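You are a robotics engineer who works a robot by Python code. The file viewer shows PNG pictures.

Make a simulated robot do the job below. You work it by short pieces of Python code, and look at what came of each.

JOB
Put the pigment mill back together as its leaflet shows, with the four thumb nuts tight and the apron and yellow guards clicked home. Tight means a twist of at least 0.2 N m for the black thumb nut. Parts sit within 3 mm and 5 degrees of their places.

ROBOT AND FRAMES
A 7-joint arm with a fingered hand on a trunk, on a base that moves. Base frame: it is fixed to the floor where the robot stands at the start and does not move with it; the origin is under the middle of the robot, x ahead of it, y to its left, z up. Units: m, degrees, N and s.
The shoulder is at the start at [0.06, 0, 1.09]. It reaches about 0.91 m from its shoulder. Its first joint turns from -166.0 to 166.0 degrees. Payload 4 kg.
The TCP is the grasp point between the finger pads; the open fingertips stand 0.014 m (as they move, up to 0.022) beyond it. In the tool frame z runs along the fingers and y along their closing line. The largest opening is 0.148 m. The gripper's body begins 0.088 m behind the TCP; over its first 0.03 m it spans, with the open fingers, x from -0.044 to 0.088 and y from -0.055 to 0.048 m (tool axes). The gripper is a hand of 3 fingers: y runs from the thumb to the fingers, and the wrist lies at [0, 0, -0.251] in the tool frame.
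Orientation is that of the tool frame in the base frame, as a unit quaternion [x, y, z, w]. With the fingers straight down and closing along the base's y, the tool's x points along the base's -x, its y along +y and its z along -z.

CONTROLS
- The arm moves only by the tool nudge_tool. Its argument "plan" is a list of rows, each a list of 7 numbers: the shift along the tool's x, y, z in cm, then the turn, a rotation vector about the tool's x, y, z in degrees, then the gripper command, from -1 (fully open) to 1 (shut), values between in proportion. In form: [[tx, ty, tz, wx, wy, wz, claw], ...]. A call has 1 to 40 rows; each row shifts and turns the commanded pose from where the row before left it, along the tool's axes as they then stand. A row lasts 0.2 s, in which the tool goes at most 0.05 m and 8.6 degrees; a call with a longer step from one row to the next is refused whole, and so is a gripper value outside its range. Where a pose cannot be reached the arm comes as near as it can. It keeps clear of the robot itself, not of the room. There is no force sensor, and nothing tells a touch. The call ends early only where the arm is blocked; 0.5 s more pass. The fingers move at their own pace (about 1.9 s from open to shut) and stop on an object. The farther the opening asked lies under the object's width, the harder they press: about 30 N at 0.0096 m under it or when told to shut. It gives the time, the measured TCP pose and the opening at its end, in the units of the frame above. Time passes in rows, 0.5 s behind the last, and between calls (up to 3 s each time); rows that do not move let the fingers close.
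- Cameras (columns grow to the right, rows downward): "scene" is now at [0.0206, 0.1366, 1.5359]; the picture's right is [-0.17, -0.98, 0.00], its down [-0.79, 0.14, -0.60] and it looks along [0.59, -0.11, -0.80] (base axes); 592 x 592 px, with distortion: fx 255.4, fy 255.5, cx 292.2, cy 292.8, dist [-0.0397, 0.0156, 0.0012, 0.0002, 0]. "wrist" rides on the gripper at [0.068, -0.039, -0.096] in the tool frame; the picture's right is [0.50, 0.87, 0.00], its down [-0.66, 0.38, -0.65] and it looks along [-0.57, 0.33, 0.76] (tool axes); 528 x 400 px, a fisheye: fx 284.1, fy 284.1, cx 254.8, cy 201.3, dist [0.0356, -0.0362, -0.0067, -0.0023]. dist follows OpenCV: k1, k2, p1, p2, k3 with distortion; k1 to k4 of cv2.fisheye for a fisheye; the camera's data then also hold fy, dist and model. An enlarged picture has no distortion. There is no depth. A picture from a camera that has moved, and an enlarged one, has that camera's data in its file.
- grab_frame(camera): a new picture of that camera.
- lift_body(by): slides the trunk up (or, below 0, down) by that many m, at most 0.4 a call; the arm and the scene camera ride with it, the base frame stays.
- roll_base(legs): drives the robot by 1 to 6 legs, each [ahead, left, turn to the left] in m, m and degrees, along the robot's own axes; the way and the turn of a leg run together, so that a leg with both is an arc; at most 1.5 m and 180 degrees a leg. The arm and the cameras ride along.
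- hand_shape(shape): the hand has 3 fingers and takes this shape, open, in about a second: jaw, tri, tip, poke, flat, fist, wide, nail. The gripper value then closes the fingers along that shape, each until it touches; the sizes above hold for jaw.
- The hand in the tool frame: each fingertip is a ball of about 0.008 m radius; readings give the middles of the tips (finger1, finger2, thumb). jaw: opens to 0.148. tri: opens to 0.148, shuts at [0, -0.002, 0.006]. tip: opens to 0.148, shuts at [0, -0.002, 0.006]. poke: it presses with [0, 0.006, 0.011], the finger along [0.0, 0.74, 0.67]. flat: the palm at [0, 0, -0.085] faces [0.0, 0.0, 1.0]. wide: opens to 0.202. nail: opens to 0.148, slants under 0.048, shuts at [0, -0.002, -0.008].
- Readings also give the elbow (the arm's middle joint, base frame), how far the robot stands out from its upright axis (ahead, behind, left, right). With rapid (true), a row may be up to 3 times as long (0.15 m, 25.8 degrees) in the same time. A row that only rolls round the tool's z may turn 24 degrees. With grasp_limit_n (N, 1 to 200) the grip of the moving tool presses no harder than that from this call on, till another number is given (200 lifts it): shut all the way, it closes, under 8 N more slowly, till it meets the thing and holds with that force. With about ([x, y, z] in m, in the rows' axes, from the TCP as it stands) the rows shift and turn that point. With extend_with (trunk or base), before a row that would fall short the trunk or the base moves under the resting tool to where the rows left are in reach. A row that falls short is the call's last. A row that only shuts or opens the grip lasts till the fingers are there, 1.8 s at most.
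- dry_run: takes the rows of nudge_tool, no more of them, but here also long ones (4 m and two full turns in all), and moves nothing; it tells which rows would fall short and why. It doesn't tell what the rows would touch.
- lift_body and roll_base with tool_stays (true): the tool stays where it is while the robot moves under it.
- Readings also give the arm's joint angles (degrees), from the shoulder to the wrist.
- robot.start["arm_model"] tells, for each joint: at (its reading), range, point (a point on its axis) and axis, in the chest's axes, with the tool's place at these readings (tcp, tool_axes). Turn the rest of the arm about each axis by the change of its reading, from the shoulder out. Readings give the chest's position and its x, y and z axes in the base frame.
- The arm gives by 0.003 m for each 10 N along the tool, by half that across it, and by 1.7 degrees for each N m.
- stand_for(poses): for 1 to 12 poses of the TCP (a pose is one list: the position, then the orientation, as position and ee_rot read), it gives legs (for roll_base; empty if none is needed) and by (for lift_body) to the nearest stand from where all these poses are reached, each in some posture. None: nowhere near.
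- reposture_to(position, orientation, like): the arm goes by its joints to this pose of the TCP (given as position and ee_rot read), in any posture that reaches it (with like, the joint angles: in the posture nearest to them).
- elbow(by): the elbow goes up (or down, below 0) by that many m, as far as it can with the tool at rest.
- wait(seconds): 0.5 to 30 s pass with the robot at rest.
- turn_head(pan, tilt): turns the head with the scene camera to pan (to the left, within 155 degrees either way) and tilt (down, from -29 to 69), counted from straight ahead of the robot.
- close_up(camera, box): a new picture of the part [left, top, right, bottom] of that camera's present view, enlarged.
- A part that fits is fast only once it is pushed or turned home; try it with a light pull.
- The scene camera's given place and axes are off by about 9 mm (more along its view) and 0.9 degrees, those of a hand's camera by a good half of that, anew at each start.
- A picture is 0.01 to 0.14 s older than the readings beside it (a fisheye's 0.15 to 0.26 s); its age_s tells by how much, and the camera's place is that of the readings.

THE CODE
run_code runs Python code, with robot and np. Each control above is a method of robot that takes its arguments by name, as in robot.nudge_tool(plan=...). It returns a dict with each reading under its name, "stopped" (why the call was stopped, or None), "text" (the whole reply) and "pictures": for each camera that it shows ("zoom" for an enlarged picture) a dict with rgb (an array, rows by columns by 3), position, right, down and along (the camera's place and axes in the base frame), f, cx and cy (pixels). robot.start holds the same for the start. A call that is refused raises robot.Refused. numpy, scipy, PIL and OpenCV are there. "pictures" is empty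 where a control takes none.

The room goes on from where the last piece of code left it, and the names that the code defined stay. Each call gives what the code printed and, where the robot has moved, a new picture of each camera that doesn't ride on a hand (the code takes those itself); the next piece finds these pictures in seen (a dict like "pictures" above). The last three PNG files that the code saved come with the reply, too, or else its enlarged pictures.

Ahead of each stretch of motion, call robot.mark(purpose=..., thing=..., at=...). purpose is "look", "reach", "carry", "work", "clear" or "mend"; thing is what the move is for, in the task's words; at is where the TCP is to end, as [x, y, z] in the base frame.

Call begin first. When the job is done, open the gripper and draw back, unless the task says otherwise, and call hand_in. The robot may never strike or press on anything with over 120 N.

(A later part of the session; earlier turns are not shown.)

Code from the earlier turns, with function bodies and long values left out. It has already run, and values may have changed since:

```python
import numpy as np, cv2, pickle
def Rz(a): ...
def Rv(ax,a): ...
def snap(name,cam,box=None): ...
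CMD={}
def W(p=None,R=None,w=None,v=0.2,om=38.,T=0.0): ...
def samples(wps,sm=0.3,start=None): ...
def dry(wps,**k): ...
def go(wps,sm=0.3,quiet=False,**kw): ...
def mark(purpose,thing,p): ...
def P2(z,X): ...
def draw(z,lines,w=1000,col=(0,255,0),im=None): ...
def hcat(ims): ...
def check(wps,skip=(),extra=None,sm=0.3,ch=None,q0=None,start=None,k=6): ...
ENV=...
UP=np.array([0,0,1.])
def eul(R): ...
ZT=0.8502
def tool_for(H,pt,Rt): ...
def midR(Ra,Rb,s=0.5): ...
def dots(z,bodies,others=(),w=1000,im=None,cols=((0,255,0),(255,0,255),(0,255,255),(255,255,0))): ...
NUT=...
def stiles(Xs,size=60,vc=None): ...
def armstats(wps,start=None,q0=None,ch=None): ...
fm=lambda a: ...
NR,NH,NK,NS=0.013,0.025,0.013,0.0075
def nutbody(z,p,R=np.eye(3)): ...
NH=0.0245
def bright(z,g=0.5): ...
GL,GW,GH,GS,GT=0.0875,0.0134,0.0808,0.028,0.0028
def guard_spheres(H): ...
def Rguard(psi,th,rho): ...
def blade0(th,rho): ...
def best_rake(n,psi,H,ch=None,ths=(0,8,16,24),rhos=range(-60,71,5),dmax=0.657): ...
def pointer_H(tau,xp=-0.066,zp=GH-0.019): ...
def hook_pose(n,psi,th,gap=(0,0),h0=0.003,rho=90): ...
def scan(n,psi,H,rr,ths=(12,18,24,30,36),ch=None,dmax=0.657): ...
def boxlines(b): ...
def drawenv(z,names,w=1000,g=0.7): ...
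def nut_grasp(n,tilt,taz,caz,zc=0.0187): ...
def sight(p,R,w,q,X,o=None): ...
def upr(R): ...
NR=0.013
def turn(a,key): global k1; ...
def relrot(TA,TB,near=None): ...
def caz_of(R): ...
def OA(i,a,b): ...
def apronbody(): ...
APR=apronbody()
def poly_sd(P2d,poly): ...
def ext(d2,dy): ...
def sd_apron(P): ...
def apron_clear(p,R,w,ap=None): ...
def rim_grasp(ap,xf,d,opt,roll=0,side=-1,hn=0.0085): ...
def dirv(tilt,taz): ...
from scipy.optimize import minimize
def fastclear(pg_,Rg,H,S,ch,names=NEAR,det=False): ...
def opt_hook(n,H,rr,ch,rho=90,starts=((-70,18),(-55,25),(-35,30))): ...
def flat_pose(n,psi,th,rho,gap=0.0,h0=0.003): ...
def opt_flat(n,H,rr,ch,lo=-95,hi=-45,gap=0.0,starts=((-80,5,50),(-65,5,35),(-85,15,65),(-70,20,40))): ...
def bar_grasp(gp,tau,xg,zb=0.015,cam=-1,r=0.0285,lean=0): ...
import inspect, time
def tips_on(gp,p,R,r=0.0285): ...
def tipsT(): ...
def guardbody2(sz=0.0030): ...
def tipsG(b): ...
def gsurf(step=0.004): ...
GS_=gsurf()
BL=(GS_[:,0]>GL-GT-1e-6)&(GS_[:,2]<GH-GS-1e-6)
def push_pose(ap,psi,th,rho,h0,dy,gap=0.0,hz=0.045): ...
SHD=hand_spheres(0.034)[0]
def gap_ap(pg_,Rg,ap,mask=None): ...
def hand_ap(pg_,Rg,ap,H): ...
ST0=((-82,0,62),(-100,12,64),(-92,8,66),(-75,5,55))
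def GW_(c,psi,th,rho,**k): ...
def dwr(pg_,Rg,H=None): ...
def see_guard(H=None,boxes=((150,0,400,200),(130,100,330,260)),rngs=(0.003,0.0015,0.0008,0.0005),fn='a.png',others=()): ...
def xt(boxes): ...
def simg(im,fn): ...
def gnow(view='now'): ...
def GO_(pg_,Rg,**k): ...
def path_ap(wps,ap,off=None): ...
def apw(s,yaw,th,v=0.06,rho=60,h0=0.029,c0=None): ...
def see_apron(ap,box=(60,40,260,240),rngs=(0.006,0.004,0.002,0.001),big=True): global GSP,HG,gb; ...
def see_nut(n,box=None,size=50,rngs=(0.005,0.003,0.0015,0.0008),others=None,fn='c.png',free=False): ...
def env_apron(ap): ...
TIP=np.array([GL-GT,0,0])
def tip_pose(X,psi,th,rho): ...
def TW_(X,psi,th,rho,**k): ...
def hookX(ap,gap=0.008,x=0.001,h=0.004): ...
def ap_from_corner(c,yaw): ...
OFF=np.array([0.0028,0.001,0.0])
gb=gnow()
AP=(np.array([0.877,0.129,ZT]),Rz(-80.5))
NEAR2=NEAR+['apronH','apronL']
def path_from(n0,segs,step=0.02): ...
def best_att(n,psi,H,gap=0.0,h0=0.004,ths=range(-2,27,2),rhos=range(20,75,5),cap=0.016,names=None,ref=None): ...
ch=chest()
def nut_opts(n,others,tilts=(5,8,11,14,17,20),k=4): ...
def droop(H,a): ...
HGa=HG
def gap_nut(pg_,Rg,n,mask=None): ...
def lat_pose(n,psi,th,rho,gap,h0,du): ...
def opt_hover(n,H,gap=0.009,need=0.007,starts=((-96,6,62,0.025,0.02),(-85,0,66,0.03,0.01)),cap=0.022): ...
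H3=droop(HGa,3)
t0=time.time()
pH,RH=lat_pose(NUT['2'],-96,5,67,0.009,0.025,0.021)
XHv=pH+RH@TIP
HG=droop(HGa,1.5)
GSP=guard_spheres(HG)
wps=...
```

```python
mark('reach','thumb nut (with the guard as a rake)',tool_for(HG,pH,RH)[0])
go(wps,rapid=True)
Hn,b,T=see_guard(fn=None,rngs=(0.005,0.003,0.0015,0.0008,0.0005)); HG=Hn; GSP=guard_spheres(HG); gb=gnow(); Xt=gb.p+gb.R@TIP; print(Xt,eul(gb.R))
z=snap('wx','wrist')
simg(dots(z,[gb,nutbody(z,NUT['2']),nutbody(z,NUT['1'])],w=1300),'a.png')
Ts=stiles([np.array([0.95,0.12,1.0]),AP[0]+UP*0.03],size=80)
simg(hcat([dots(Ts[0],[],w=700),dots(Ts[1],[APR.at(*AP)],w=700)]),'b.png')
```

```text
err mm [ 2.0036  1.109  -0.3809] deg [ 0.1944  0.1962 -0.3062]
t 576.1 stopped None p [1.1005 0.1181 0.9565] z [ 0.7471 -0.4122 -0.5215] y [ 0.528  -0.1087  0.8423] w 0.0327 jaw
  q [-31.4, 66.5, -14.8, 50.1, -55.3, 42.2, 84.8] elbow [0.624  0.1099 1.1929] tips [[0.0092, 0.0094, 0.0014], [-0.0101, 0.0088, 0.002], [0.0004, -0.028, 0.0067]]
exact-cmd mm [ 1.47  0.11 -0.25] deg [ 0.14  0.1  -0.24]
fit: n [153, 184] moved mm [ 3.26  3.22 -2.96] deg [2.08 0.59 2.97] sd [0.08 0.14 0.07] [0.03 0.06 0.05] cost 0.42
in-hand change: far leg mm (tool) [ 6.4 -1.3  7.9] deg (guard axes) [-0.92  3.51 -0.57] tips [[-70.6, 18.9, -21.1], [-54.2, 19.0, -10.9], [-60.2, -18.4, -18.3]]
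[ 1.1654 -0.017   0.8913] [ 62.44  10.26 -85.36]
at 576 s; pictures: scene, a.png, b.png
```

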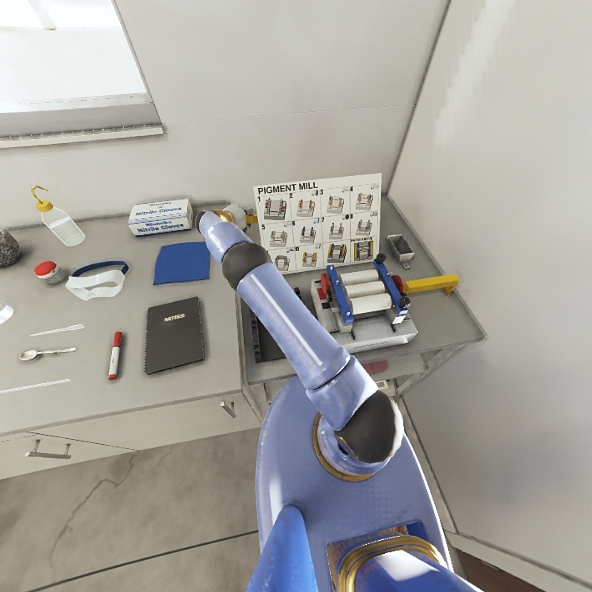

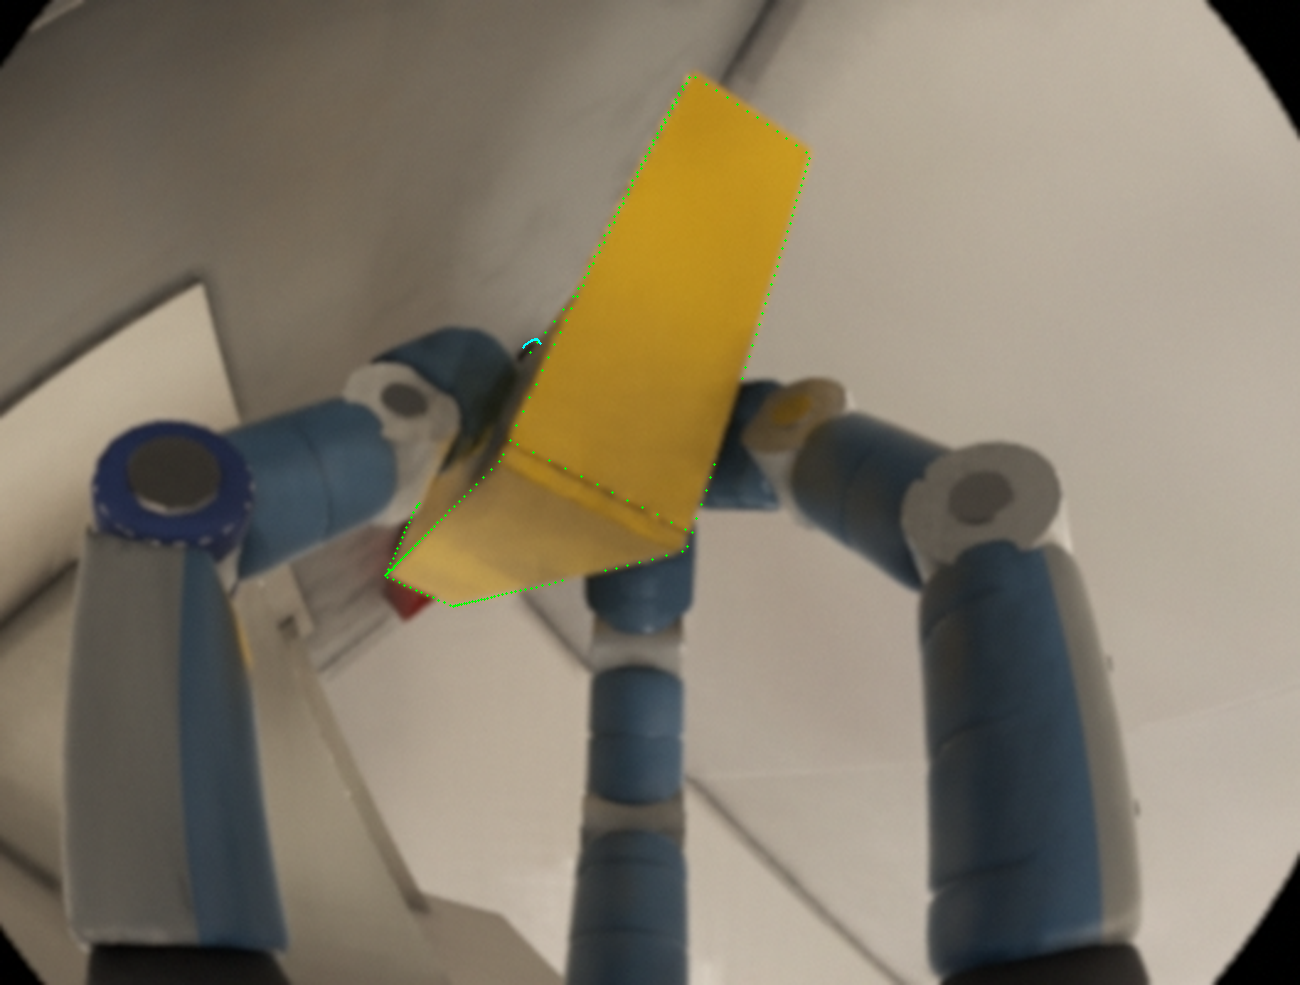

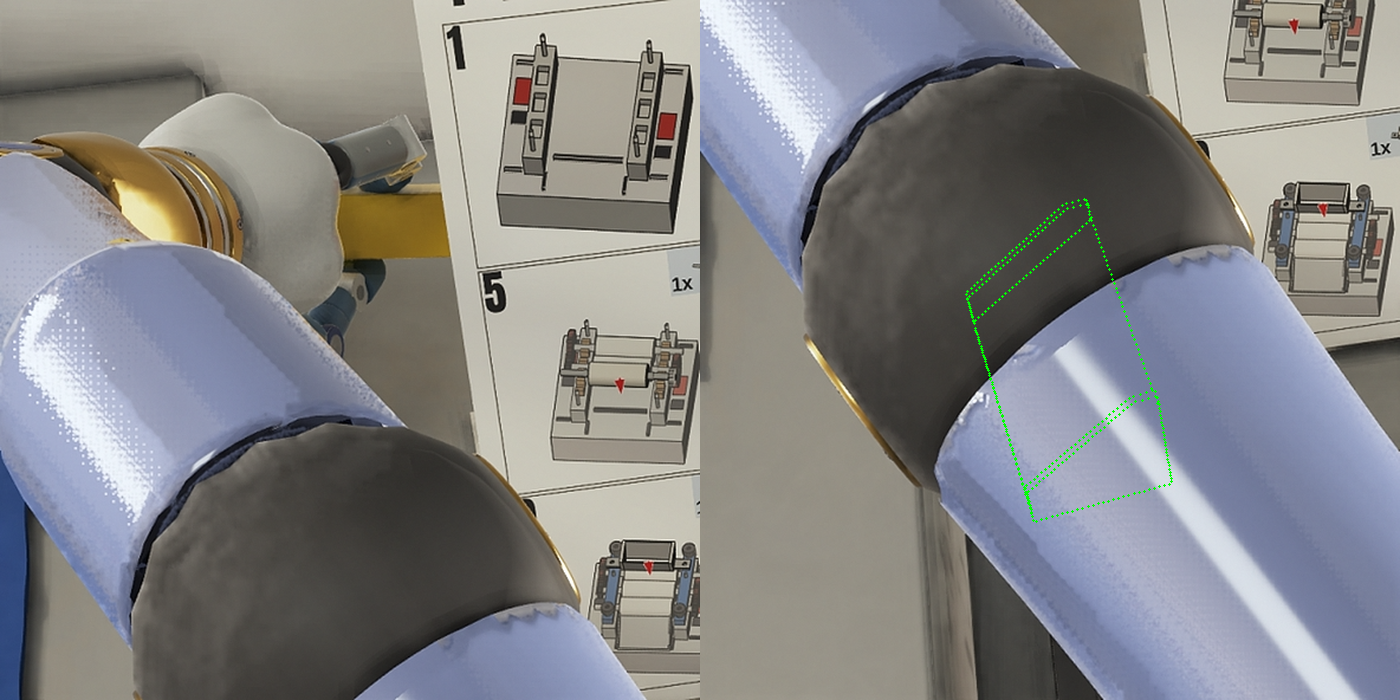

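```python
OFF=np.array([0.002,0.0,-0.0005])
xh,dd=opt_hover(NUT['2'],HG,gap=0.010,need=0.008,starts=((-96,5,67,0.025,0.021),)); print(xh,dd)
for psi,th,rho in ((-100,10,68),(-98,8,66),(-96,6,64),(-96,8,66),(-94,5,62)):
    print(psi,th,rho,fastclear(*flat_pose(NUT['2'],psi,th,rho,0.010,0.006),HG,SHD,ch,det=True))
P,Hd,L=path_from((1.131,-0.09),[(0,84),(0.05,90),(0.07,96),(0.04,108),(0.04,138),(0.04,160),(0.09,170)])
for p,h in zip(P,Hd): print(p.round(3),round(h),best_att(p,h-180,HG,h0=0.006,cap=0.012,rhos=range(-30,75,5)))
```

```text
[-95.489   5.257  66.832   0.028   0.021] (np.float64(0.0104), {'counter': (22, 'hand'), 'leaflet': (22, 'hand'), 'reach': (23, ''), 'leaffoot': (42, 'hand')})
-100 10 68 {'counter': (18, 'hand'), 'leaflet': (21, 'hand'), 'leaffoot': (23, 'guard'), 'reach': (25, '')}
-98 8 66 {'counter': (14, 'hand'), 'leaflet': (18, 'hand'), 'leaffoot': (24, 'guard'), 'rib': (26, 'hand')}
-96 6 64 {'counter': (11, 'hand'), 'leaflet': (16, 'hand'), 'rib': (26, 'hand'), 'rib2': (26, 'hand')}
-96 8 66 {'leaflet': (11, 'hand'), 'counter': (16, 'hand'), 'rib': (22, 'hand'), 'rib2': (23, 'hand')}
-94 5 62 {'leaflet': (11, 'hand'), 'counter': (13, 'hand'), 'rib': (24, 'guard'), 'rib2': (25, 'hand')}
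[ 1.131 -0.09 ] 84 (8, 60, {'leaflet': (16, 'hand'), 'counter': (20, 'hand'), 'rib': (28, 'guard'), 'leaffoot': (29, 'guard')})
[ 1.133 -0.065] 87 (6, 55, {'reach': (15, ''), 'counter': (16, 'hand'), 'rib': (27, 'guard'), 'leaflet': (31, 'hand')})
[ 1.134 -0.04 ] 90 (6, 55, {'counter': (16, 'hand'), 'rib': (24, 'guard'), 'reach': (27, ''), 'leaffoot': (35, 'guard')})
[ 1.133 -0.023] 92 (6, 55, {'counter': (16, 'hand'), 'rib': (23, 'guard'), 'cloth': (28, 'hand'), 'reach': (29, '')})
[ 1.133 -0.005] 93 (6, 55, {'counter': (16, 'hand'), 'cloth': (18, 'hand'), 'rib': (22, 'guard'), 'reach': (31, '')})
[1.132 0.012] 94 (12, 60, {'counter': (12, 'guard'), 'rib': (19, 'guard'), 'cloth': (30, 'hand'), 'leaffoot': (32, 'guard')})
[1.13 0.03] 96 (20, 60, {'counter': (16, 'guard'), 'rib': (18, 'guard'), 'leaffoot': (31, 'guard'), 'rib2': (38, 'guard')})
[1.127 0.05 ] 102 (20, 60, {'counter': (16, 'guard'), 'rib': (21, 'guard'), 'leaffoot': (31, 'guard'), 'rib2': (41, 'guard')})
[1.122 0.069] 108 (20, 60, {'counter': (16, 'guard'), 'leaffoot': (30, 'guard'), 'rib': (30, 'guard'), 'rib2': (45, 'guard')})
[1.113 0.087] 123 (20, 60, {'counter': (16, 'guard'), 'leaflet': (27, 'hand'), 'leaffoot': (30, 'guard'), 'apronH': (34, 'hand')})
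[1.1   0.102] 138 (20, 50, {'counter': (16, 'guard'), 'leaflet': (17, 'hand'), 'leaffoot': (33, 'guard'), 'apronH': (40, 'hand')})
[1.084 0.114] 149 (20, 45, {'leaflet': (15, 'hand'), 'counter': (16, 'guard'), 'leaffoot': (27, 'guard'), 'apronH': (40, 'hand')})
[1.066 0.123] 160 (18, 40, {'counter': (13, 'guard'), 'leaflet': (14, 'hand'), 'apronL': (25, 'guard'), 'leaffoot': (27, 'guard')})
[1.045 0.13 ] 162 (18, 40, {'counter': (13, 'guard'), 'leaflet': (26, 'guard'), 'apronL': (27, 'guard'), 'apronH': (30, 'guard')})
[1.023 0.136] 165 (20, 60, {'apronH': (12, 'guard'), 'counter': (16, 'guard'), 'leaflet': (16, 'guard'), 'leaffoot': (27, 'guard')})
[1.001 0.142] 168 (18, 45, {'counter': (13, 'guard'), 'apronH': (13, 'guard'), 'leaflet': (20, 'guard'), 'apronL': (31, 'guard')})
[0.979 0.146] 170 (16, 30, {'apronH': (14, 'guard'), 'counter': (15, 'guard'), 'apronL': (25, 'guard'), 'leaflet': (28, 'guard')})
at 576 s; pictures: none, as the robot has not moved
```

```python
def sched(L,tab): 
    tab=np.array(tab,float); return np.interp(L,tab[:,0],tab[:,1]),np.interp(L,tab[:,0],tab[:,2])
def rake_wps(P,Hd,L,tab,l0,l1,v=0.06,h0=0.006,du=0.0,pr=True):
    wps=[]; th,rho=sched(L,tab)
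    for p,h,l,t,r in zip(P,Hd,L,th,rho):
        if l<l0-1e-6 or l>l1+1e-6: continue
        pg_,Rg=lat_pose(np.r_[p,ZT],h-180,t,r,0.0,h0,du)
        if pr: print(round(l,3),p.round(3),round(h),round(t,1),round(r),fastclear(pg_,Rg,HG,SHD,ch,names=NEAR2,det=True))
        wps.append(GO_(pg_,Rg,v=v,om=30))
    return wps
P,Hd,L=path_from(NUT['2'],[(0,82),(0.05,90),(0.07,96),(0.04,110),(0.04,142),(0.035,165),(0.082,176)],step=0.0175)
TAB=[(0,9,63),(0.05,8,57),(0.085,13,56),(0.105,18,56),(0.16,19,55),(0.2,19,45),(0.235,19,32),(0.32,19,22)]
wr=rake_wps(P,Hd,L,TAB,0,1)
pH,RH=lat_pose(NUT['2'],*xh[:3],0.010,*xh[3:]); pF,RF=lat_pose(NUT['2'],-98,9,65,0.010,0.007,0.0)
app=[GO_(pH+np.array([0.004,0.045,0.002]),Rguard(-91,7,65),v=0.1),GO_(pH,RH,v=0.08),GO_((pH+pF)/2+np.array([0.002,-0.001,-0.003]),midR(RH,RF),v=0.05),GO_(pF,RF,v=0.05)]
def path_nut(wps,n): return [round(1000*gap_nut(s[0]+OFF+s[1]@HG[0],s[1]@HG[1],n)) for s in samples(wps)]
print(path_nut(app,NUT['2'])); print([round(1000*fastclear(s[0]+OFF+s[1]@HG[0],s[1]@HG[1],HG,SHD,ch)) for s in samples(app)])
print(check(app,skip=('nut2',),extra=GSP,k=7)); print(dry(app))
```

```text
0.0 [ 1.131 -0.09 ] 82 9.0 63 {'counter': (18, 'hand'), 'leaflet': (21, 'hand'), 'reach': (23, ''), 'leaffoot': (27, 'guard')}
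0.017 [ 1.133 -0.074] 85 8.7 61 {'counter': (18, 'hand'), 'leaflet': (25, 'hand'), 'rib': (27, 'guard'), 'reach': (29, '')}
0.033 [ 1.134 -0.057] 87 8.3 59 {'counter': (20, 'hand'), 'rib': (25, 'guard'), 'leaflet': (29, 'hand'), 'leaffoot': (32, 'guard')}
0.05 [ 1.134 -0.041] 90 8.0 57 {'counter': (22, 'hand'), 'rib': (24, 'guard'), 'leaflet': (33, 'hand'), 'leaffoot': (34, 'guard')}
0.068 [ 1.134 -0.023] 92 10.5 56 {'rib': (24, 'guard'), 'counter': (34, 'hand'), 'leaffoot': (35, 'guard'), 'leaflet': (36, 'hand')}
0.085 [ 1.134 -0.006] 93 13.0 56 {'rib': (23, 'guard'), 'counter': (31, 'guard'), 'leaffoot': (35, 'guard'), 'leaflet': (40, 'hand')}
0.103 [1.132 0.012] 94 17.4 56 {'counter': (18, 'guard'), 'rib': (22, 'guard'), 'leaffoot': (35, 'guard'), 'leaflet': (39, 'hand')}
0.12 [1.131 0.029] 96 18.3 56 {'counter': (11, 'guard'), 'rib': (22, 'guard'), 'leaffoot': (34, 'guard'), 'rib2': (40, 'guard')}
0.14 [1.128 0.049] 103 18.6 55 {'counter': (12, 'guard'), 'rib': (25, 'guard'), 'leaffoot': (35, 'guard'), 'rib2': (43, 'guard')}
0.16 [1.122 0.068] 110 19.0 55 {'counter': (13, 'guard'), 'rib': (31, 'guard'), 'leaffoot': (34, 'guard'), 'leaflet': (45, 'hand')}
0.18 [1.112 0.086] 126 19.0 50 {'counter': (13, 'guard'), 'leaflet': (28, 'hand'), 'leaffoot': (38, 'guard'), 'rib': (42, 'guard')}
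0.2 [1.099 0.1  ] 142 19.0 45 {'counter': (13, 'guard'), 'leaflet': (15, 'hand'), 'leaffoot': (34, 'guard'), 'apronH': (43, 'hand')}
0.217 [1.084 0.11 ] 154 19.0 39 {'leaflet': (9, 'hand'), 'counter': (15, 'guard'), 'leaffoot': (27, 'guard'), 'apronL': (34, 'guard')}
0.235 [1.067 0.116] 165 19.0 32 {'leaflet': (1, 'hand'), 'apronH': (17, 'guard'), 'leaffoot': (25, 'guard'), 'apronL': (26, 'guard')}
0.251 [1.051 0.12 ] 167 19.0 30 {'leaflet': (10, 'hand'), 'apronH': (17, 'guard'), 'apronL': (26, 'guard'), 'leaffoot': (26, 'guard')}
0.268 [1.035 0.123] 169 19.0 28 {'leaflet': (15, 'guard'), 'apronH': (16, 'guard'), 'apronL': (26, 'guard'), 'counter': (29, 'guard')}
0.284 [1.019 0.126] 172 19.0 26 {'leaflet': (15, 'guard'), 'apronH': (15, 'guard'), 'apronL': (26, 'guard'), 'counter': (30, 'guard')}
0.301 [1.003 0.128] 174 19.0 24 {'leaflet': (14, 'guard'), 'apronH': (14, 'guard'), 'apronL': (26, 'guard'), 'counter': (32, 'guard')}
0.317 [0.987 0.129] 176 19.0 22 {'apronH': (12, 'guard'), 'leaflet': (13, 'guard'), 'apronL': (26, 'guard'), 'counter': (36, 'guard')}
[58, 51, 36, 21, 13, 12, 13, 10, 9, 9]
[30, 36, 35, 28, 22, 19, 20, 20, 16, 14]
9 rows; ik err 0.0 mm q end [-27.  73. -18.  44. -54.  49.  91.] | table 7(held@9), leaflet 13(palm@9), counter 19(cam@5), leaffoot 23(held@9), rib 27(held@9), rib2 28(f2@9), tray 43(held@8)
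[-27.3719  73.0879 -17.9007  43.9477 -53.9538  49.3227  90.8118]
9 rows: every row is in reach
fingertips at the last pose, as now bent (base frame): [[1.087, 0.257, 0.935], [1.078, 0.24, 0.938], [1.068, 0.252, 0.902]]
None
at 576 s; pictures: scene
```

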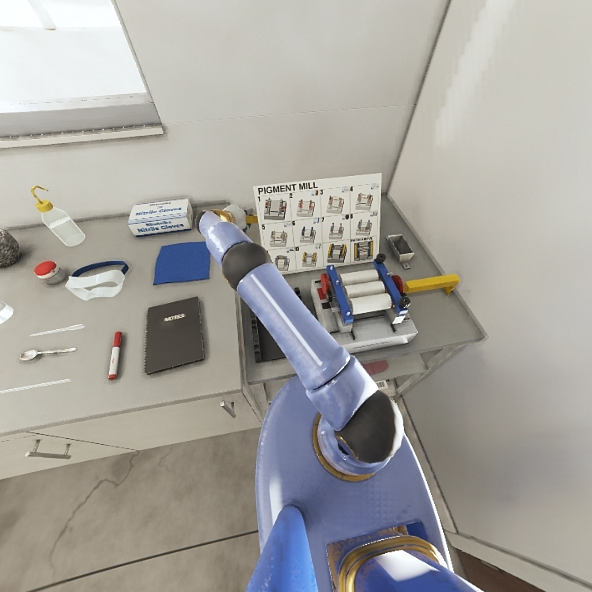

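```python
pF,RF=lat_pose(NUT['2'],-99,9,65,0.009,0.007,0.0)
app=[GO_(pH+np.array([0.004,0.045,0.002]),Rguard(-91,7,65),v=0.1),GO_(pH,RH,v=0.08),GO_((pH+pF)/2+np.array([0.002,-0.001,-0.003]),midR(RH,RF),v=0.05),GO_(pF,RF,v=0.05),W(T=0.5)]
go(app)
def status(nuts=(),w=1100,scene=None):
    global HG,GSP,gb,Xt
    Hn,b,T=see_guard(fn=None,rngs=(0.004,0.002,0.001,0.0005)); HG=Hn; GSP=guard_spheres(HG); gb=gnow(); Xt=gb.p+gb.R@TIP
    low=(gb.p+GS_@gb.R.T)[BL][:,2].min()-ZT
    print('tip',Xt.round(4),'eul',eul(gb.R),'low',round(low,4),[round(gap_nut(gb.p,gb.R,np.array(n)),4) for n in nuts],fastclear(gb.p,gb.R,HG,SHD,ch,names=NEAR2,det=True))
    z=snap('wx','wrist'); nb=[nutbody(z,np.r_[n[:2],ZT]) for n in nuts]
    im=dots(z,[gb]+nb,w=w); 
    pts=[np.array(P2(z,np.array([np.r_[n[:2],ZT+0.012]])))[0].round(0) for n in nuts]; print('nut px',pts)
    simg(im,'a.png')
    if scene is not None:
        Ts=stiles([np.array(scene)],size=80); simg(dots(Ts[0],[],w=800),'b.png')
status([NUT['2'],NUT['1']],scene=(0.98,0.1,1.0))
```

```text
err mm [ 2.9181 -0.4933 -1.4937] deg [ 0.0368 -0.236  -0.1994]
t 578.4 stopped None p [1.1086 0.0325 0.9285] z [ 0.6457 -0.5976 -0.4753] y [ 0.4464 -0.2096  0.8699] w 0.0327 jaw
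  q [-26.9, 75.3, -17.8, 39.4, -52.3, 51.7, 89.2] elbow [0.648  0.0903 1.1421] tips [[0.0092, 0.0094, 0.0014], [-0.0101, 0.0088, 0.002], [0.0004, -0.028, 0.0067]]
exact-cmd mm [ 2.45  0.7  -1.3 ] deg [ 0.04 -0.22 -0.13]
fit: n [150, 185] moved mm [0.46 0.1  0.36] deg [-0.13 -0.33  0.19] sd [0.07 0.15 0.07] [0.03 0.05 0.05] cost 0.35
in-hand change: far leg mm (tool) [0.4 0.7 0.3] deg (guard axes) [0.31 0.19 0.17] tips [[-70.5, 18.9, -21.2], [-54.1, 19.0, -10.9], [-60.2, -18.3, -18.2]]
tip [ 1.1423 -0.1141  0.8693] eul [ 65.56   9.   -98.86] low 0.0066 [np.float64(0.0073), np.float64(0.0793)] {'counter': (18, 'hand'), 'leaflet': (20, 'hand'), 'reach': (24, ''), 'leaffoot': (26, 'guard')}
nut px [array([192., 156.]), array([273.,  93.])]
at 578 s; pictures: scene, a.png, b.png
```

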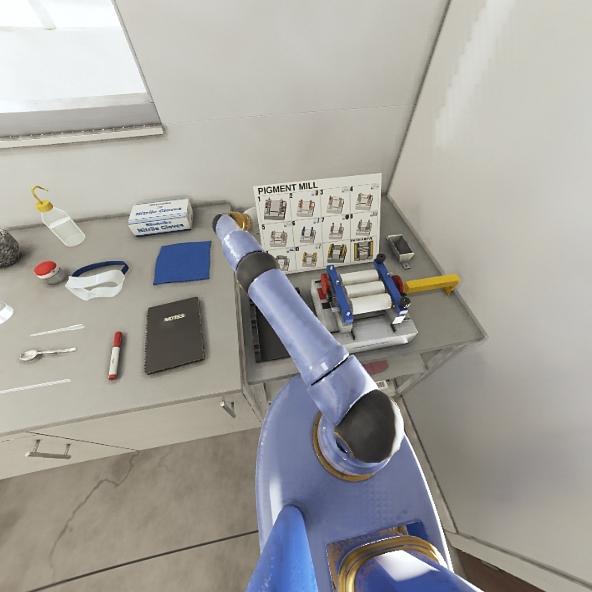

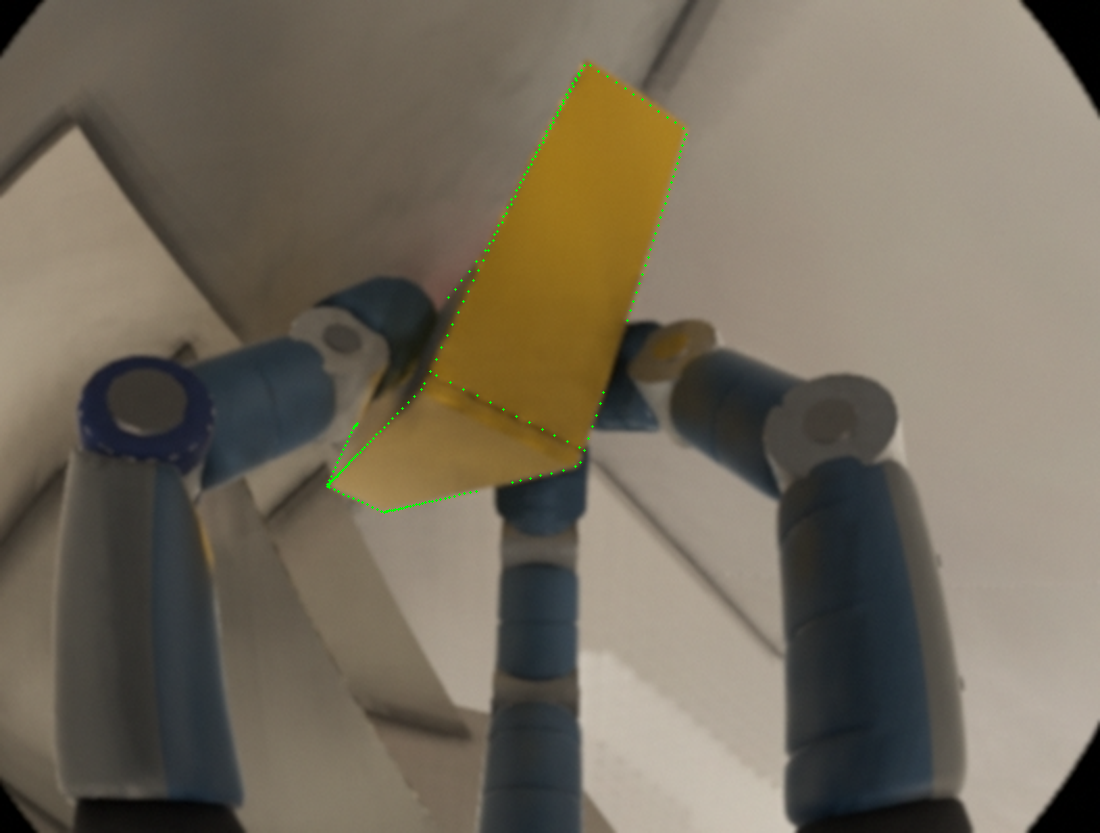

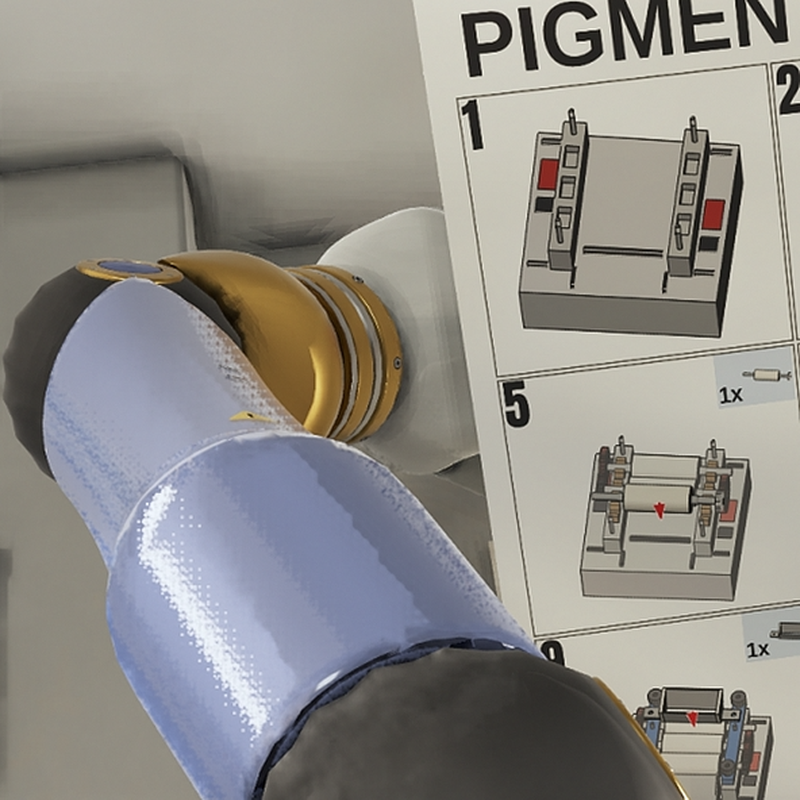

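```python
OFF=np.array([0.0025,0.0003,-0.0008])
wps=rake_wps(P,Hd,L,TAB,0,0.086,v=0.05,pr=False)+[W(T=0.5)]
print(check(wps,skip=('nut2',),extra=GSP,k=5)); print(dry(wps))
mark('work','thumb nut (raking it out from behind the leaflet)',wps[-2]['p'])
go(wps)
i=int(np.argmin(abs(L-0.085)))
status([P[i],NUT['2'],NUT['1']])
```

```text
13 rows; ik err 0.0 mm q end [-28.  65.  -9.  49. -49.  45.  76.] | table 6(held@9), leaflet 17(palm@0), counter 19(cam@3), rib 19(held@8), leaffoot 24(held@0)
[-28.263   65.2519  -9.3814  48.9493 -49.2904  45.4794  75.597 ]
13 rows: every row is in reach
fingertips at the last pose, as now bent (base frame): [[1.053, 0.335, 0.95], [1.049, 0.317, 0.953], [1.031, 0.326, 0.921]]
None
err mm [ 2.5405  0.9118 -0.6403] deg [-0.0981 -0.3114 -0.1472]
t 581.1 stopped None p [1.0891 0.1137 0.9455] z [ 0.6789 -0.3977 -0.6171] y [ 0.6174 -0.1457  0.7731] w 0.0328 jaw
  q [-28.4, 65.7, -9.9, 48.3, -48.7, 45.6, 75.4] elbow [0.6299 0.0977 1.1987] tips [[0.0109, 0.0091, 0.0022], [-0.0092, 0.0094, 0.0026], [-0.0006, -0.0272, 0.0054]]
exact-cmd mm [ 2.9  -0.18 -1.01] deg [ 0.   -0.03 -0.13]
fit: n [146, 184] moved mm [-0.28 -0.06  0.22] deg [-0.52  0.28  0.1 ] sd [0.08 0.14 0.06] [0.03 0.05 0.04] cost 0.31
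in-hand change: far leg mm (tool) [-0.4  0.8 -0.7] deg (guard axes) [-0.32 -0.26  0.43] tips [[-71.0, 18.7, -22.7], [-54.1, 19.6, -11.9], [-60.0, -17.4, -16.8]]
tip [ 1.1455 -0.0192  0.8684] eul [ 55.71  12.5  -87.1 ] low 0.0068 [np.float64(0.0001), np.float64(0.0519), np.float64(0.0934)] {'rib': (24, 'guard'), 'counter': (31, 'guard'), 'leaffoot': (36, 'guard'), 'leaflet': (40, 'hand')}
nut px [array([194., 156.]), array([183., 196.]), array([250., 160.])]
at 581 s; pictures: scene, a.png
```

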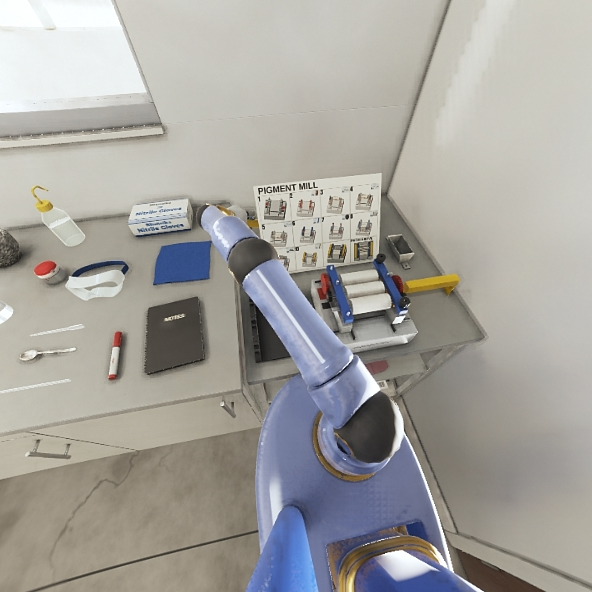

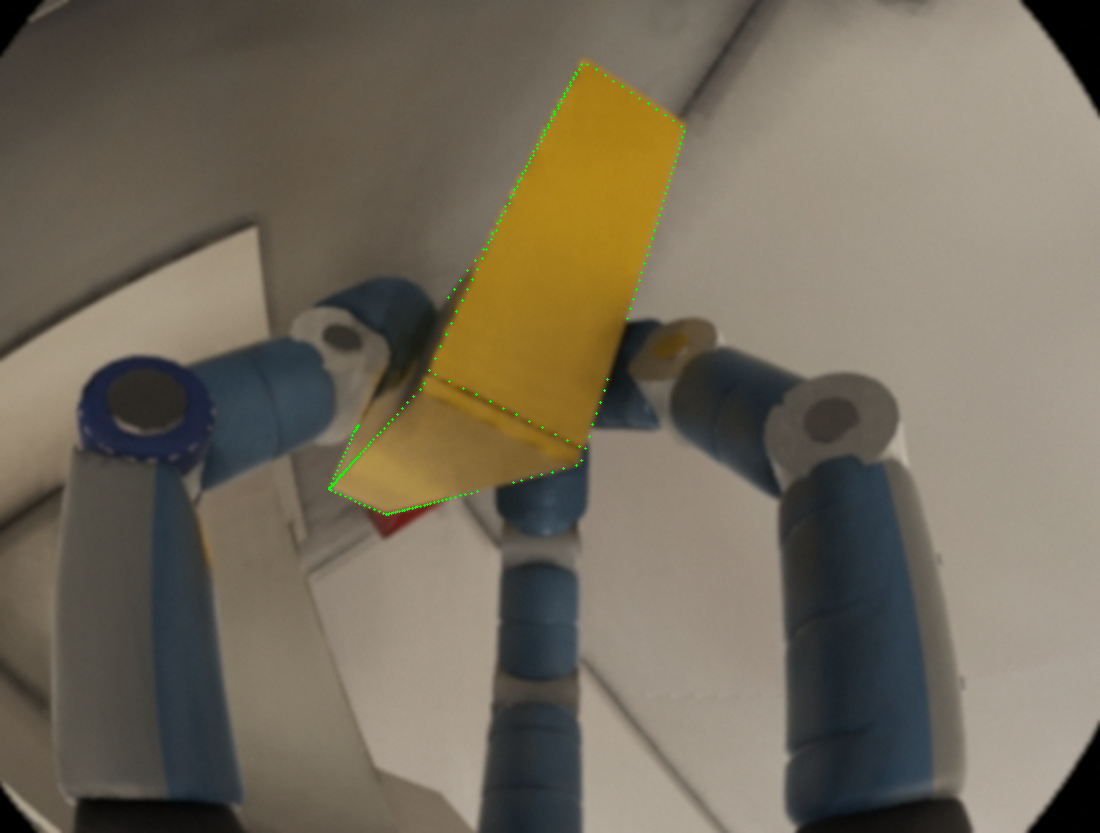

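```python
n0=P[i].copy()
P,Hd,L=path_from(n0,[(0,93),(0.035,96),(0.043,108),(0.04,138),(0.04,160),(0.04,170),(0.04,178)],step=0.0175)
TAB=[(0,13,56),(0.02,18,56),(0.078,19,55),(0.118,19,46),(0.158,19,33),(0.2,19,28),(0.24,18.5,22)]
wr=rake_wps(P,Hd,L,TAB,0,1)
```

```text
0.0 [ 1.134 -0.006] 93 13.0 56 {'rib': (23, 'guard'), 'counter': (31, 'guard'), 'leaffoot': (35, 'guard'), 'leaflet': (39, 'hand')}
0.018 [1.132 0.012] 94 17.4 56 {'counter': (18, 'guard'), 'rib': (22, 'guard'), 'leaffoot': (35, 'guard'), 'leaflet': (38, 'hand')}
0.035 [1.131 0.029] 96 18.3 56 {'counter': (11, 'guard'), 'rib': (22, 'guard'), 'leaffoot': (34, 'guard'), 'rib2': (40, 'guard')}
0.056 [1.127 0.05 ] 102 18.6 55 {'counter': (12, 'guard'), 'rib': (25, 'guard'), 'leaffoot': (34, 'guard'), 'rib2': (43, 'guard')}
0.078 [1.122 0.071] 108 19.0 55 {'counter': (13, 'guard'), 'leaffoot': (33, 'guard'), 'rib': (34, 'guard'), 'cloth': (45, 'guard')}
0.098 [1.113 0.089] 123 19.0 50 {'counter': (13, 'guard'), 'leaffoot': (37, 'guard'), 'leaflet': (37, 'hand'), 'cloth': (42, 'guard')}
0.118 [1.1   0.104] 138 19.0 46 {'counter': (13, 'guard'), 'leaflet': (25, 'hand'), 'leaffoot': (34, 'guard'), 'apronH': (44, 'hand')}
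0.138 [1.084 0.116] 149 19.0 39 {'counter': (13, 'guard'), 'leaflet': (24, 'hand'), 'leaffoot': (29, 'guard'), 'apronH': (44, 'hand')}
0.158 [1.066 0.125] 160 19.0 33 {'counter': (16, 'guard'), 'leaflet': (18, 'hand'), 'apronL': (27, 'guard'), 'leaffoot': (30, 'guard')}
0.178 [1.047 0.131] 165 19.0 31 {'counter': (21, 'guard'), 'leaflet': (24, 'hand'), 'apronL': (26, 'guard'), 'apronH': (31, 'guard')}
0.198 [1.028 0.135] 170 19.0 28 {'leaflet': (25, 'guard'), 'counter': (25, 'guard'), 'apronL': (26, 'guard'), 'apronH': (27, 'guard')}
0.218 [1.008 0.138] 174 18.8 25 {'apronH': (22, 'guard'), 'leaflet': (24, 'guard'), 'apronL': (25, 'guard'), 'counter': (26, 'guard')}
0.238 [0.988 0.14 ] 178 18.5 22 {'apronH': (15, 'guard'), 'leaflet': (22, 'guard'), 'apronL': (25, 'guard'), 'counter': (28, 'guard')}
at 581 s; pictures: none, as the robot has not moved
```

```python
wps=rake_wps(P,Hd,L,TAB,0.01,0.14,v=0.055,pr=False)+[W(T=0.5)]
print(check(wps,skip=('nut2',),extra=GSP,k=5)); print(dry(wps))
go(wps)
i=int(np.argmin(abs(L-0.138)))
status([P[i],NUT['2'],NUT['1']],scene=(1.08,0.11,0.87))
```

```text
19 rows; ik err 0.0 mm q end [ 12.  45.  41.  87. -46.  26.   6.] | table 6(held@3), counter 11(held@4), rib 18(held@4), leaflet 26(f2@14), leaffoot 27(held@17)
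[ 11.7242  44.9596  40.7937  87.199  -45.7419  26.1201   5.5611]
19 rows: every row is in reach
fingertips at the last pose, as now bent (base frame): [[0.925, 0.355, 0.97], [0.94, 0.343, 0.973], [0.918, 0.325, 0.949]]
None
err mm [ 2.0943  1.3743 -0.6226] deg [ 0.334  -0.1776  0.0134]
t 585.0 stopped None p [0.9774 0.151  0.9681] z [ 0.5133  0.2645 -0.8164] y [0.5848 0.5884 0.5583] w 0.0327 jaw
  q [11.8, 44.9, 40.8, 87.3, -45.5, 25.8, 5.5] elbow [ 0.5985 -0.0802  1.3085] tips [[0.0109, 0.0091, 0.0022], [-0.0101, 0.0091, 0.002], [-0.0001, -0.0281, 0.0061]]
exact-cmd mm [ 1.74 -0.36 -0.46] deg [ 0.32 -0.15 -0.06]
fit: n [143, 183] moved mm [-0.36  1.08 -0.5 ] deg [0.39 0.34 0.47] sd [0.15 0.08 0.07] [0.04 0.04 0.04] cost 0.34
in-hand change: far leg mm (tool) [1.5 0.3 1.5] deg (guard axes) [-0.    0.7   0.07] tips [[-71.1, 18.7, -22.5], [-53.9, 19.3, -10.5], [-60.2, -18.3, -17.3]]
tip [1.0987 0.1188 0.8645] eul [ 40.05  19.53 -30.4 ] low 0.0052 [np.float64(-0.0012), np.float64(0.1447), np.float64(0.2007)] {'counter': (14, 'guard'), 'leaflet': (24, 'hand'), 'leaffoot': (28, 'guard'), 'apronH': (44, 'hand')}
nut px [array([199., 154.]), array([ 76., 253.]), array([124., 263.])]
at 585 s; pictures: scene, a.png, b.png
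```

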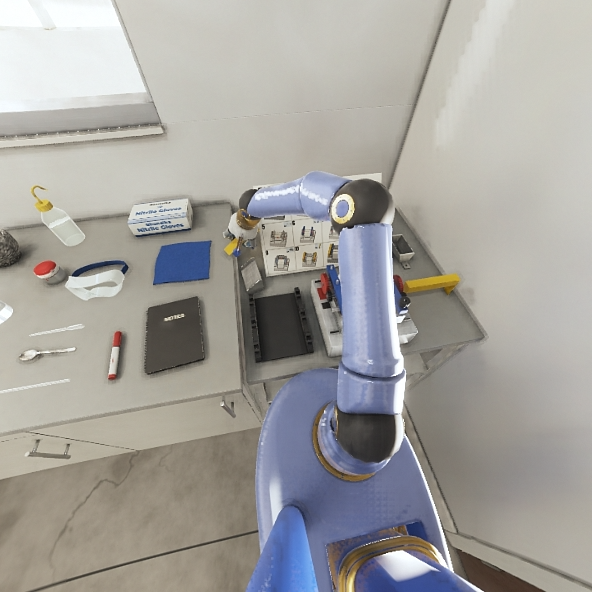

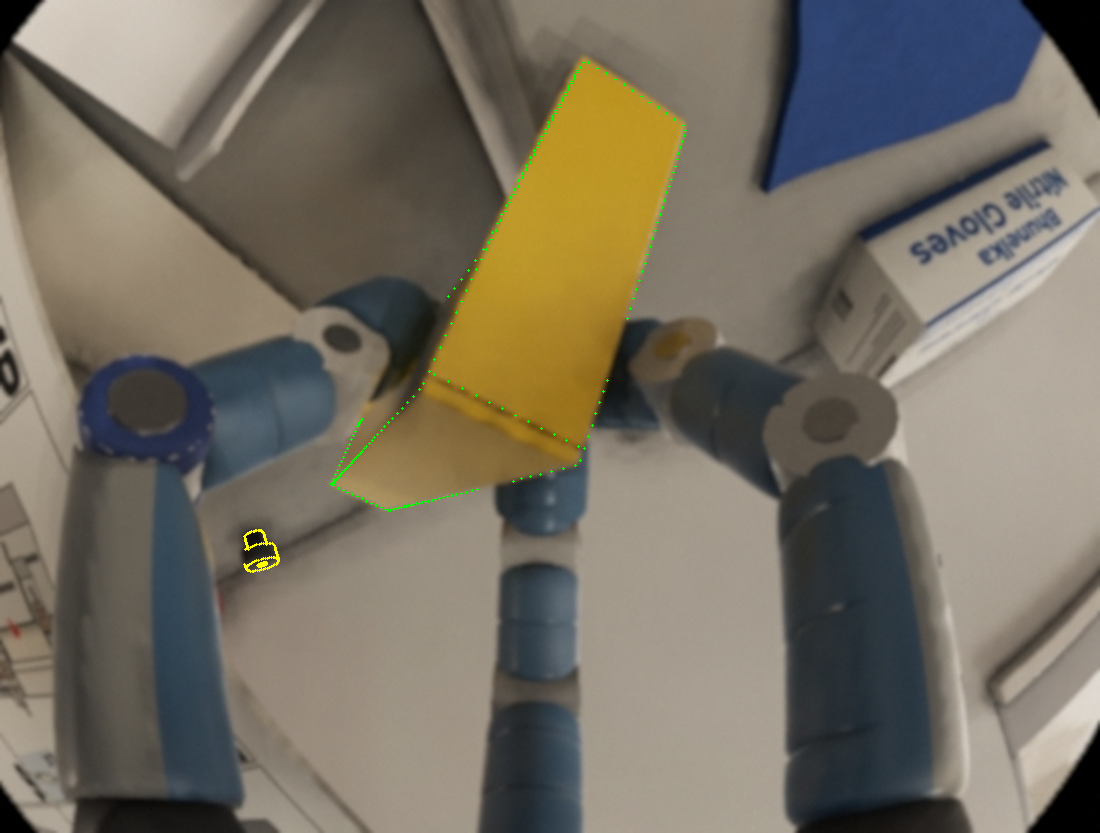

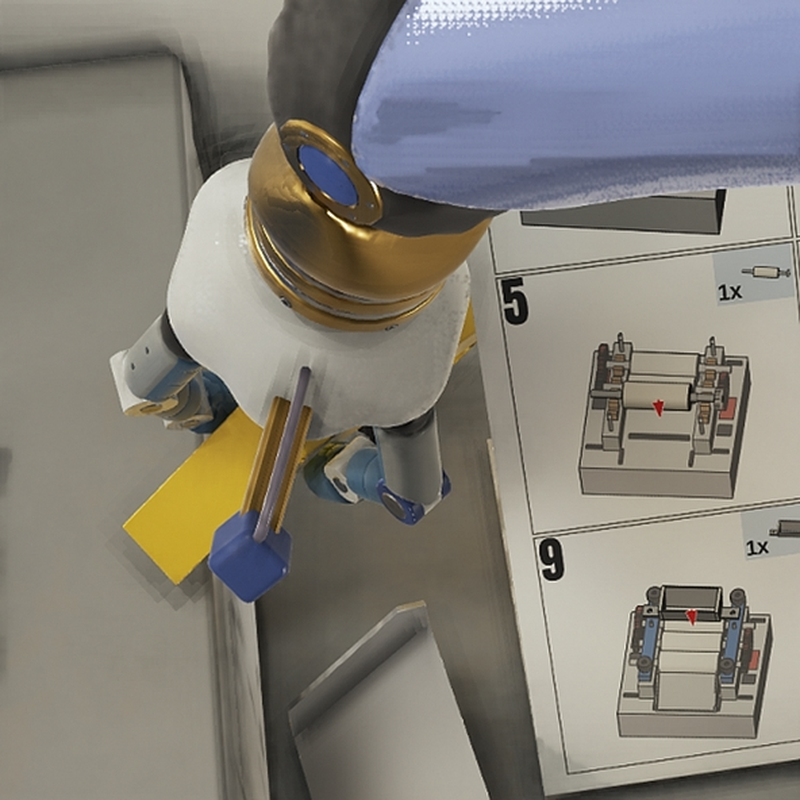

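```python
TA=xt(((185,120,235,170),)); nb=nutbody(TA[0],np.r_[P[i],ZT])
z=snap('wx','wrist')
trk=np.array([np.r_[p,ZT+0.012] for p in list(path_from(NUT['2'],[(0,82),(0.05,90),(0.035,93)])[0])+list(P[:i+1])])
im1=bright(TA[0],0.6)
print(type(im1))
simg(hcat([dots(im1,[],w=600) if isinstance(im1,dict) else im1,draw(TA[0],nb.lines(),w=600),]),'a.png')
simg(draw(z,[trk],w=1000),'b.png')
```

```text
<class 'dict'>
at 585 s; pictures: a.png, b.png
```

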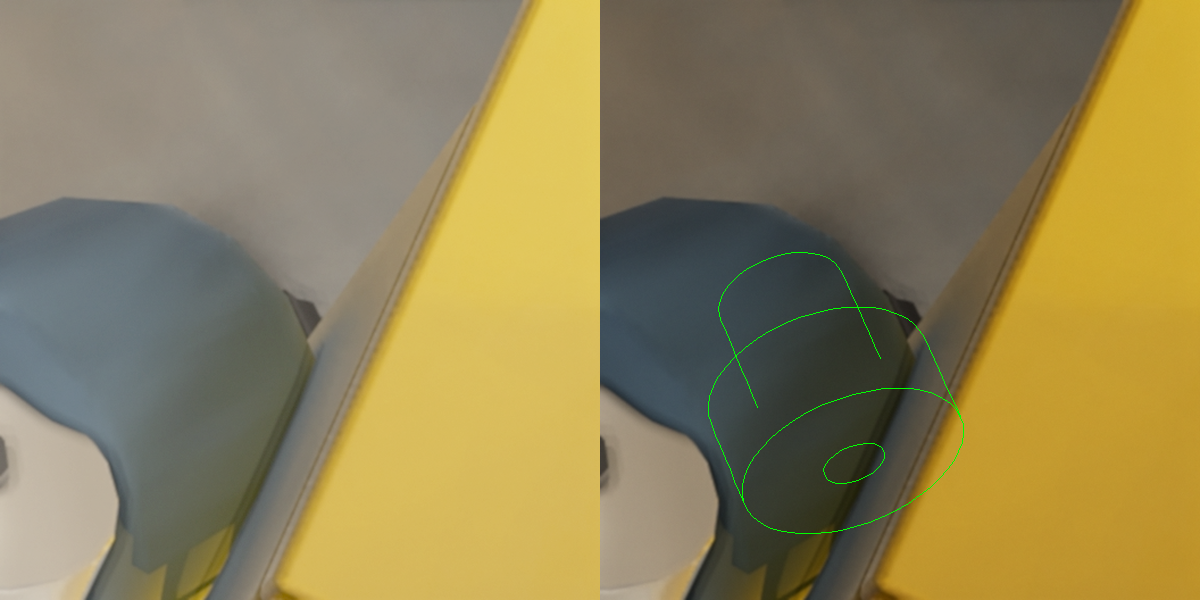

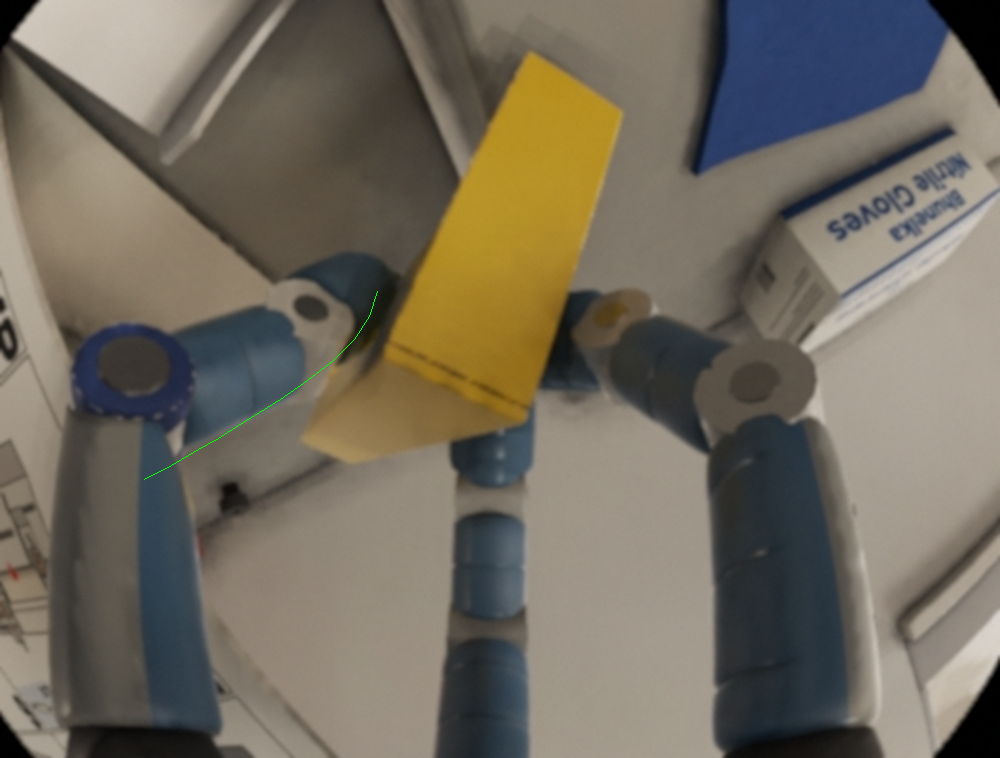

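```python
OFF=np.array([0.002,0.0,-0.0005])
n0=P[i]+np.array([-0.0015,0.0])
P,Hd,L=path_from(n0,[(0,149.5),(0.02,160),(0.04,171),(0.036,179)],step=0.0175)
TAB=[(0,19,39),(0.02,19,33),(0.06,19,28),(0.1,18.5,22)]
wps=rake_wps(P,Hd,L,TAB,0.005,1,v=0.055,pr=True)+[W(T=0.5)]
print(check(wps,skip=('nut2',),extra=GSP,k=5)); print(dry(wps))
go(wps)
status([P[-1],NUT['1']],scene=(1.0,0.13,0.87))
TA=xt(((185,120,235,170),)); nb=nutbody(TA[0],np.r_[P[-1],ZT])
simg(hcat([dots(bright(TA[0],0.6),[],w=600),draw(TA[0],nb.lines(),w=600),]),'c.png')
```

```text
0.02 [1.065 0.125] 160 19.0 33 {'counter': (16, 'guard'), 'leaflet': (19, 'hand'), 'apronL': (27, 'guard'), 'leaffoot': (29, 'guard')}
0.04 [1.046 0.131] 166 19.0 30 {'counter': (22, 'guard'), 'leaflet': (24, 'hand'), 'apronL': (26, 'guard'), 'apronH': (30, 'guard')}
0.06 [1.026 0.135] 171 19.0 28 {'leaflet': (23, 'guard'), 'apronH': (25, 'guard'), 'apronL': (26, 'guard'), 'counter': (26, 'guard')}
0.078 [1.008 0.137] 175 18.8 25 {'apronH': (19, 'guard'), 'leaflet': (21, 'guard'), 'apronL': (25, 'guard'), 'counter': (28, 'guard')}
0.096 [0.99  0.138] 179 18.6 23 {'apronH': (11, 'guard'), 'leaflet': (20, 'guard'), 'apronL': (25, 'guard'), 'counter': (29, 'guard')}
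14 rows; ik err 0.0 mm q end [ 28.  44.  60.  98. -44.  41. -33.] | table 5(held@0), apronH 11(held@12), counter 13(held@2), leaflet 18(held@12), apronL 24(held@12)
[ 27.7986  43.7119  60.2099  97.7738 -43.9876  41.1211 -33.1624]
14 rows: every row is in reach
fingertips at the last pose, as now bent (base frame): [[0.829, 0.309, 0.97], [0.848, 0.309, 0.975], [0.842, 0.275, 0.957]]
None
err mm [ 1.5978  0.0202 -0.9174] deg [ 0.4721 -0.0829 -0.1404]
t 587.9 stopped None p [0.8815 0.1264 0.9708] z [ 0.2929  0.2668 -0.9182] y [0.1312 0.94   0.315 ] w 0.0327 jaw
  q [28.0, 44.3, 60.5, 97.7, -44.6, 40.9, -32.8] elbow [ 0.5771 -0.1395  1.3198] tips [[0.0109, 0.0091, 0.0022], [-0.0101, 0.0091, 0.002], [-0.0001, -0.0281, 0.0061]]
exact-cmd mm [ 2.92 -0.39  0.88] deg [ 0.4  -0.15 -0.19]
fit: n [164, 183] moved mm [-0.85  0.07  0.1 ] deg [0.07 0.23 0.25] sd [0.13 0.08 0.06] [0.05 0.03 0.04] cost 0.27
in-hand change: far leg mm (tool) [1.  0.3 0.1] deg (guard axes) [-0.02  0.31  0.15] tips [[-70.5, 18.9, -22.7], [-53.4, 19.4, -10.6], [-59.7, -18.2, -17.4]]
tip [1.002  0.1411 0.8635] eul [23.09 18.63 -0.78] low 0.0075 [np.float64(-0.0007), np.float64(0.2737)] {'apronH': (12, 'guard'), 'leaflet': (19, 'guard'), 'apronL': (26, 'guard'), 'counter': (29, 'guard')}
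nut px [array([208., 151.]), array([ 42., 241.])]
at 588 s; pictures: scene, a.png, b.png, c.png
```

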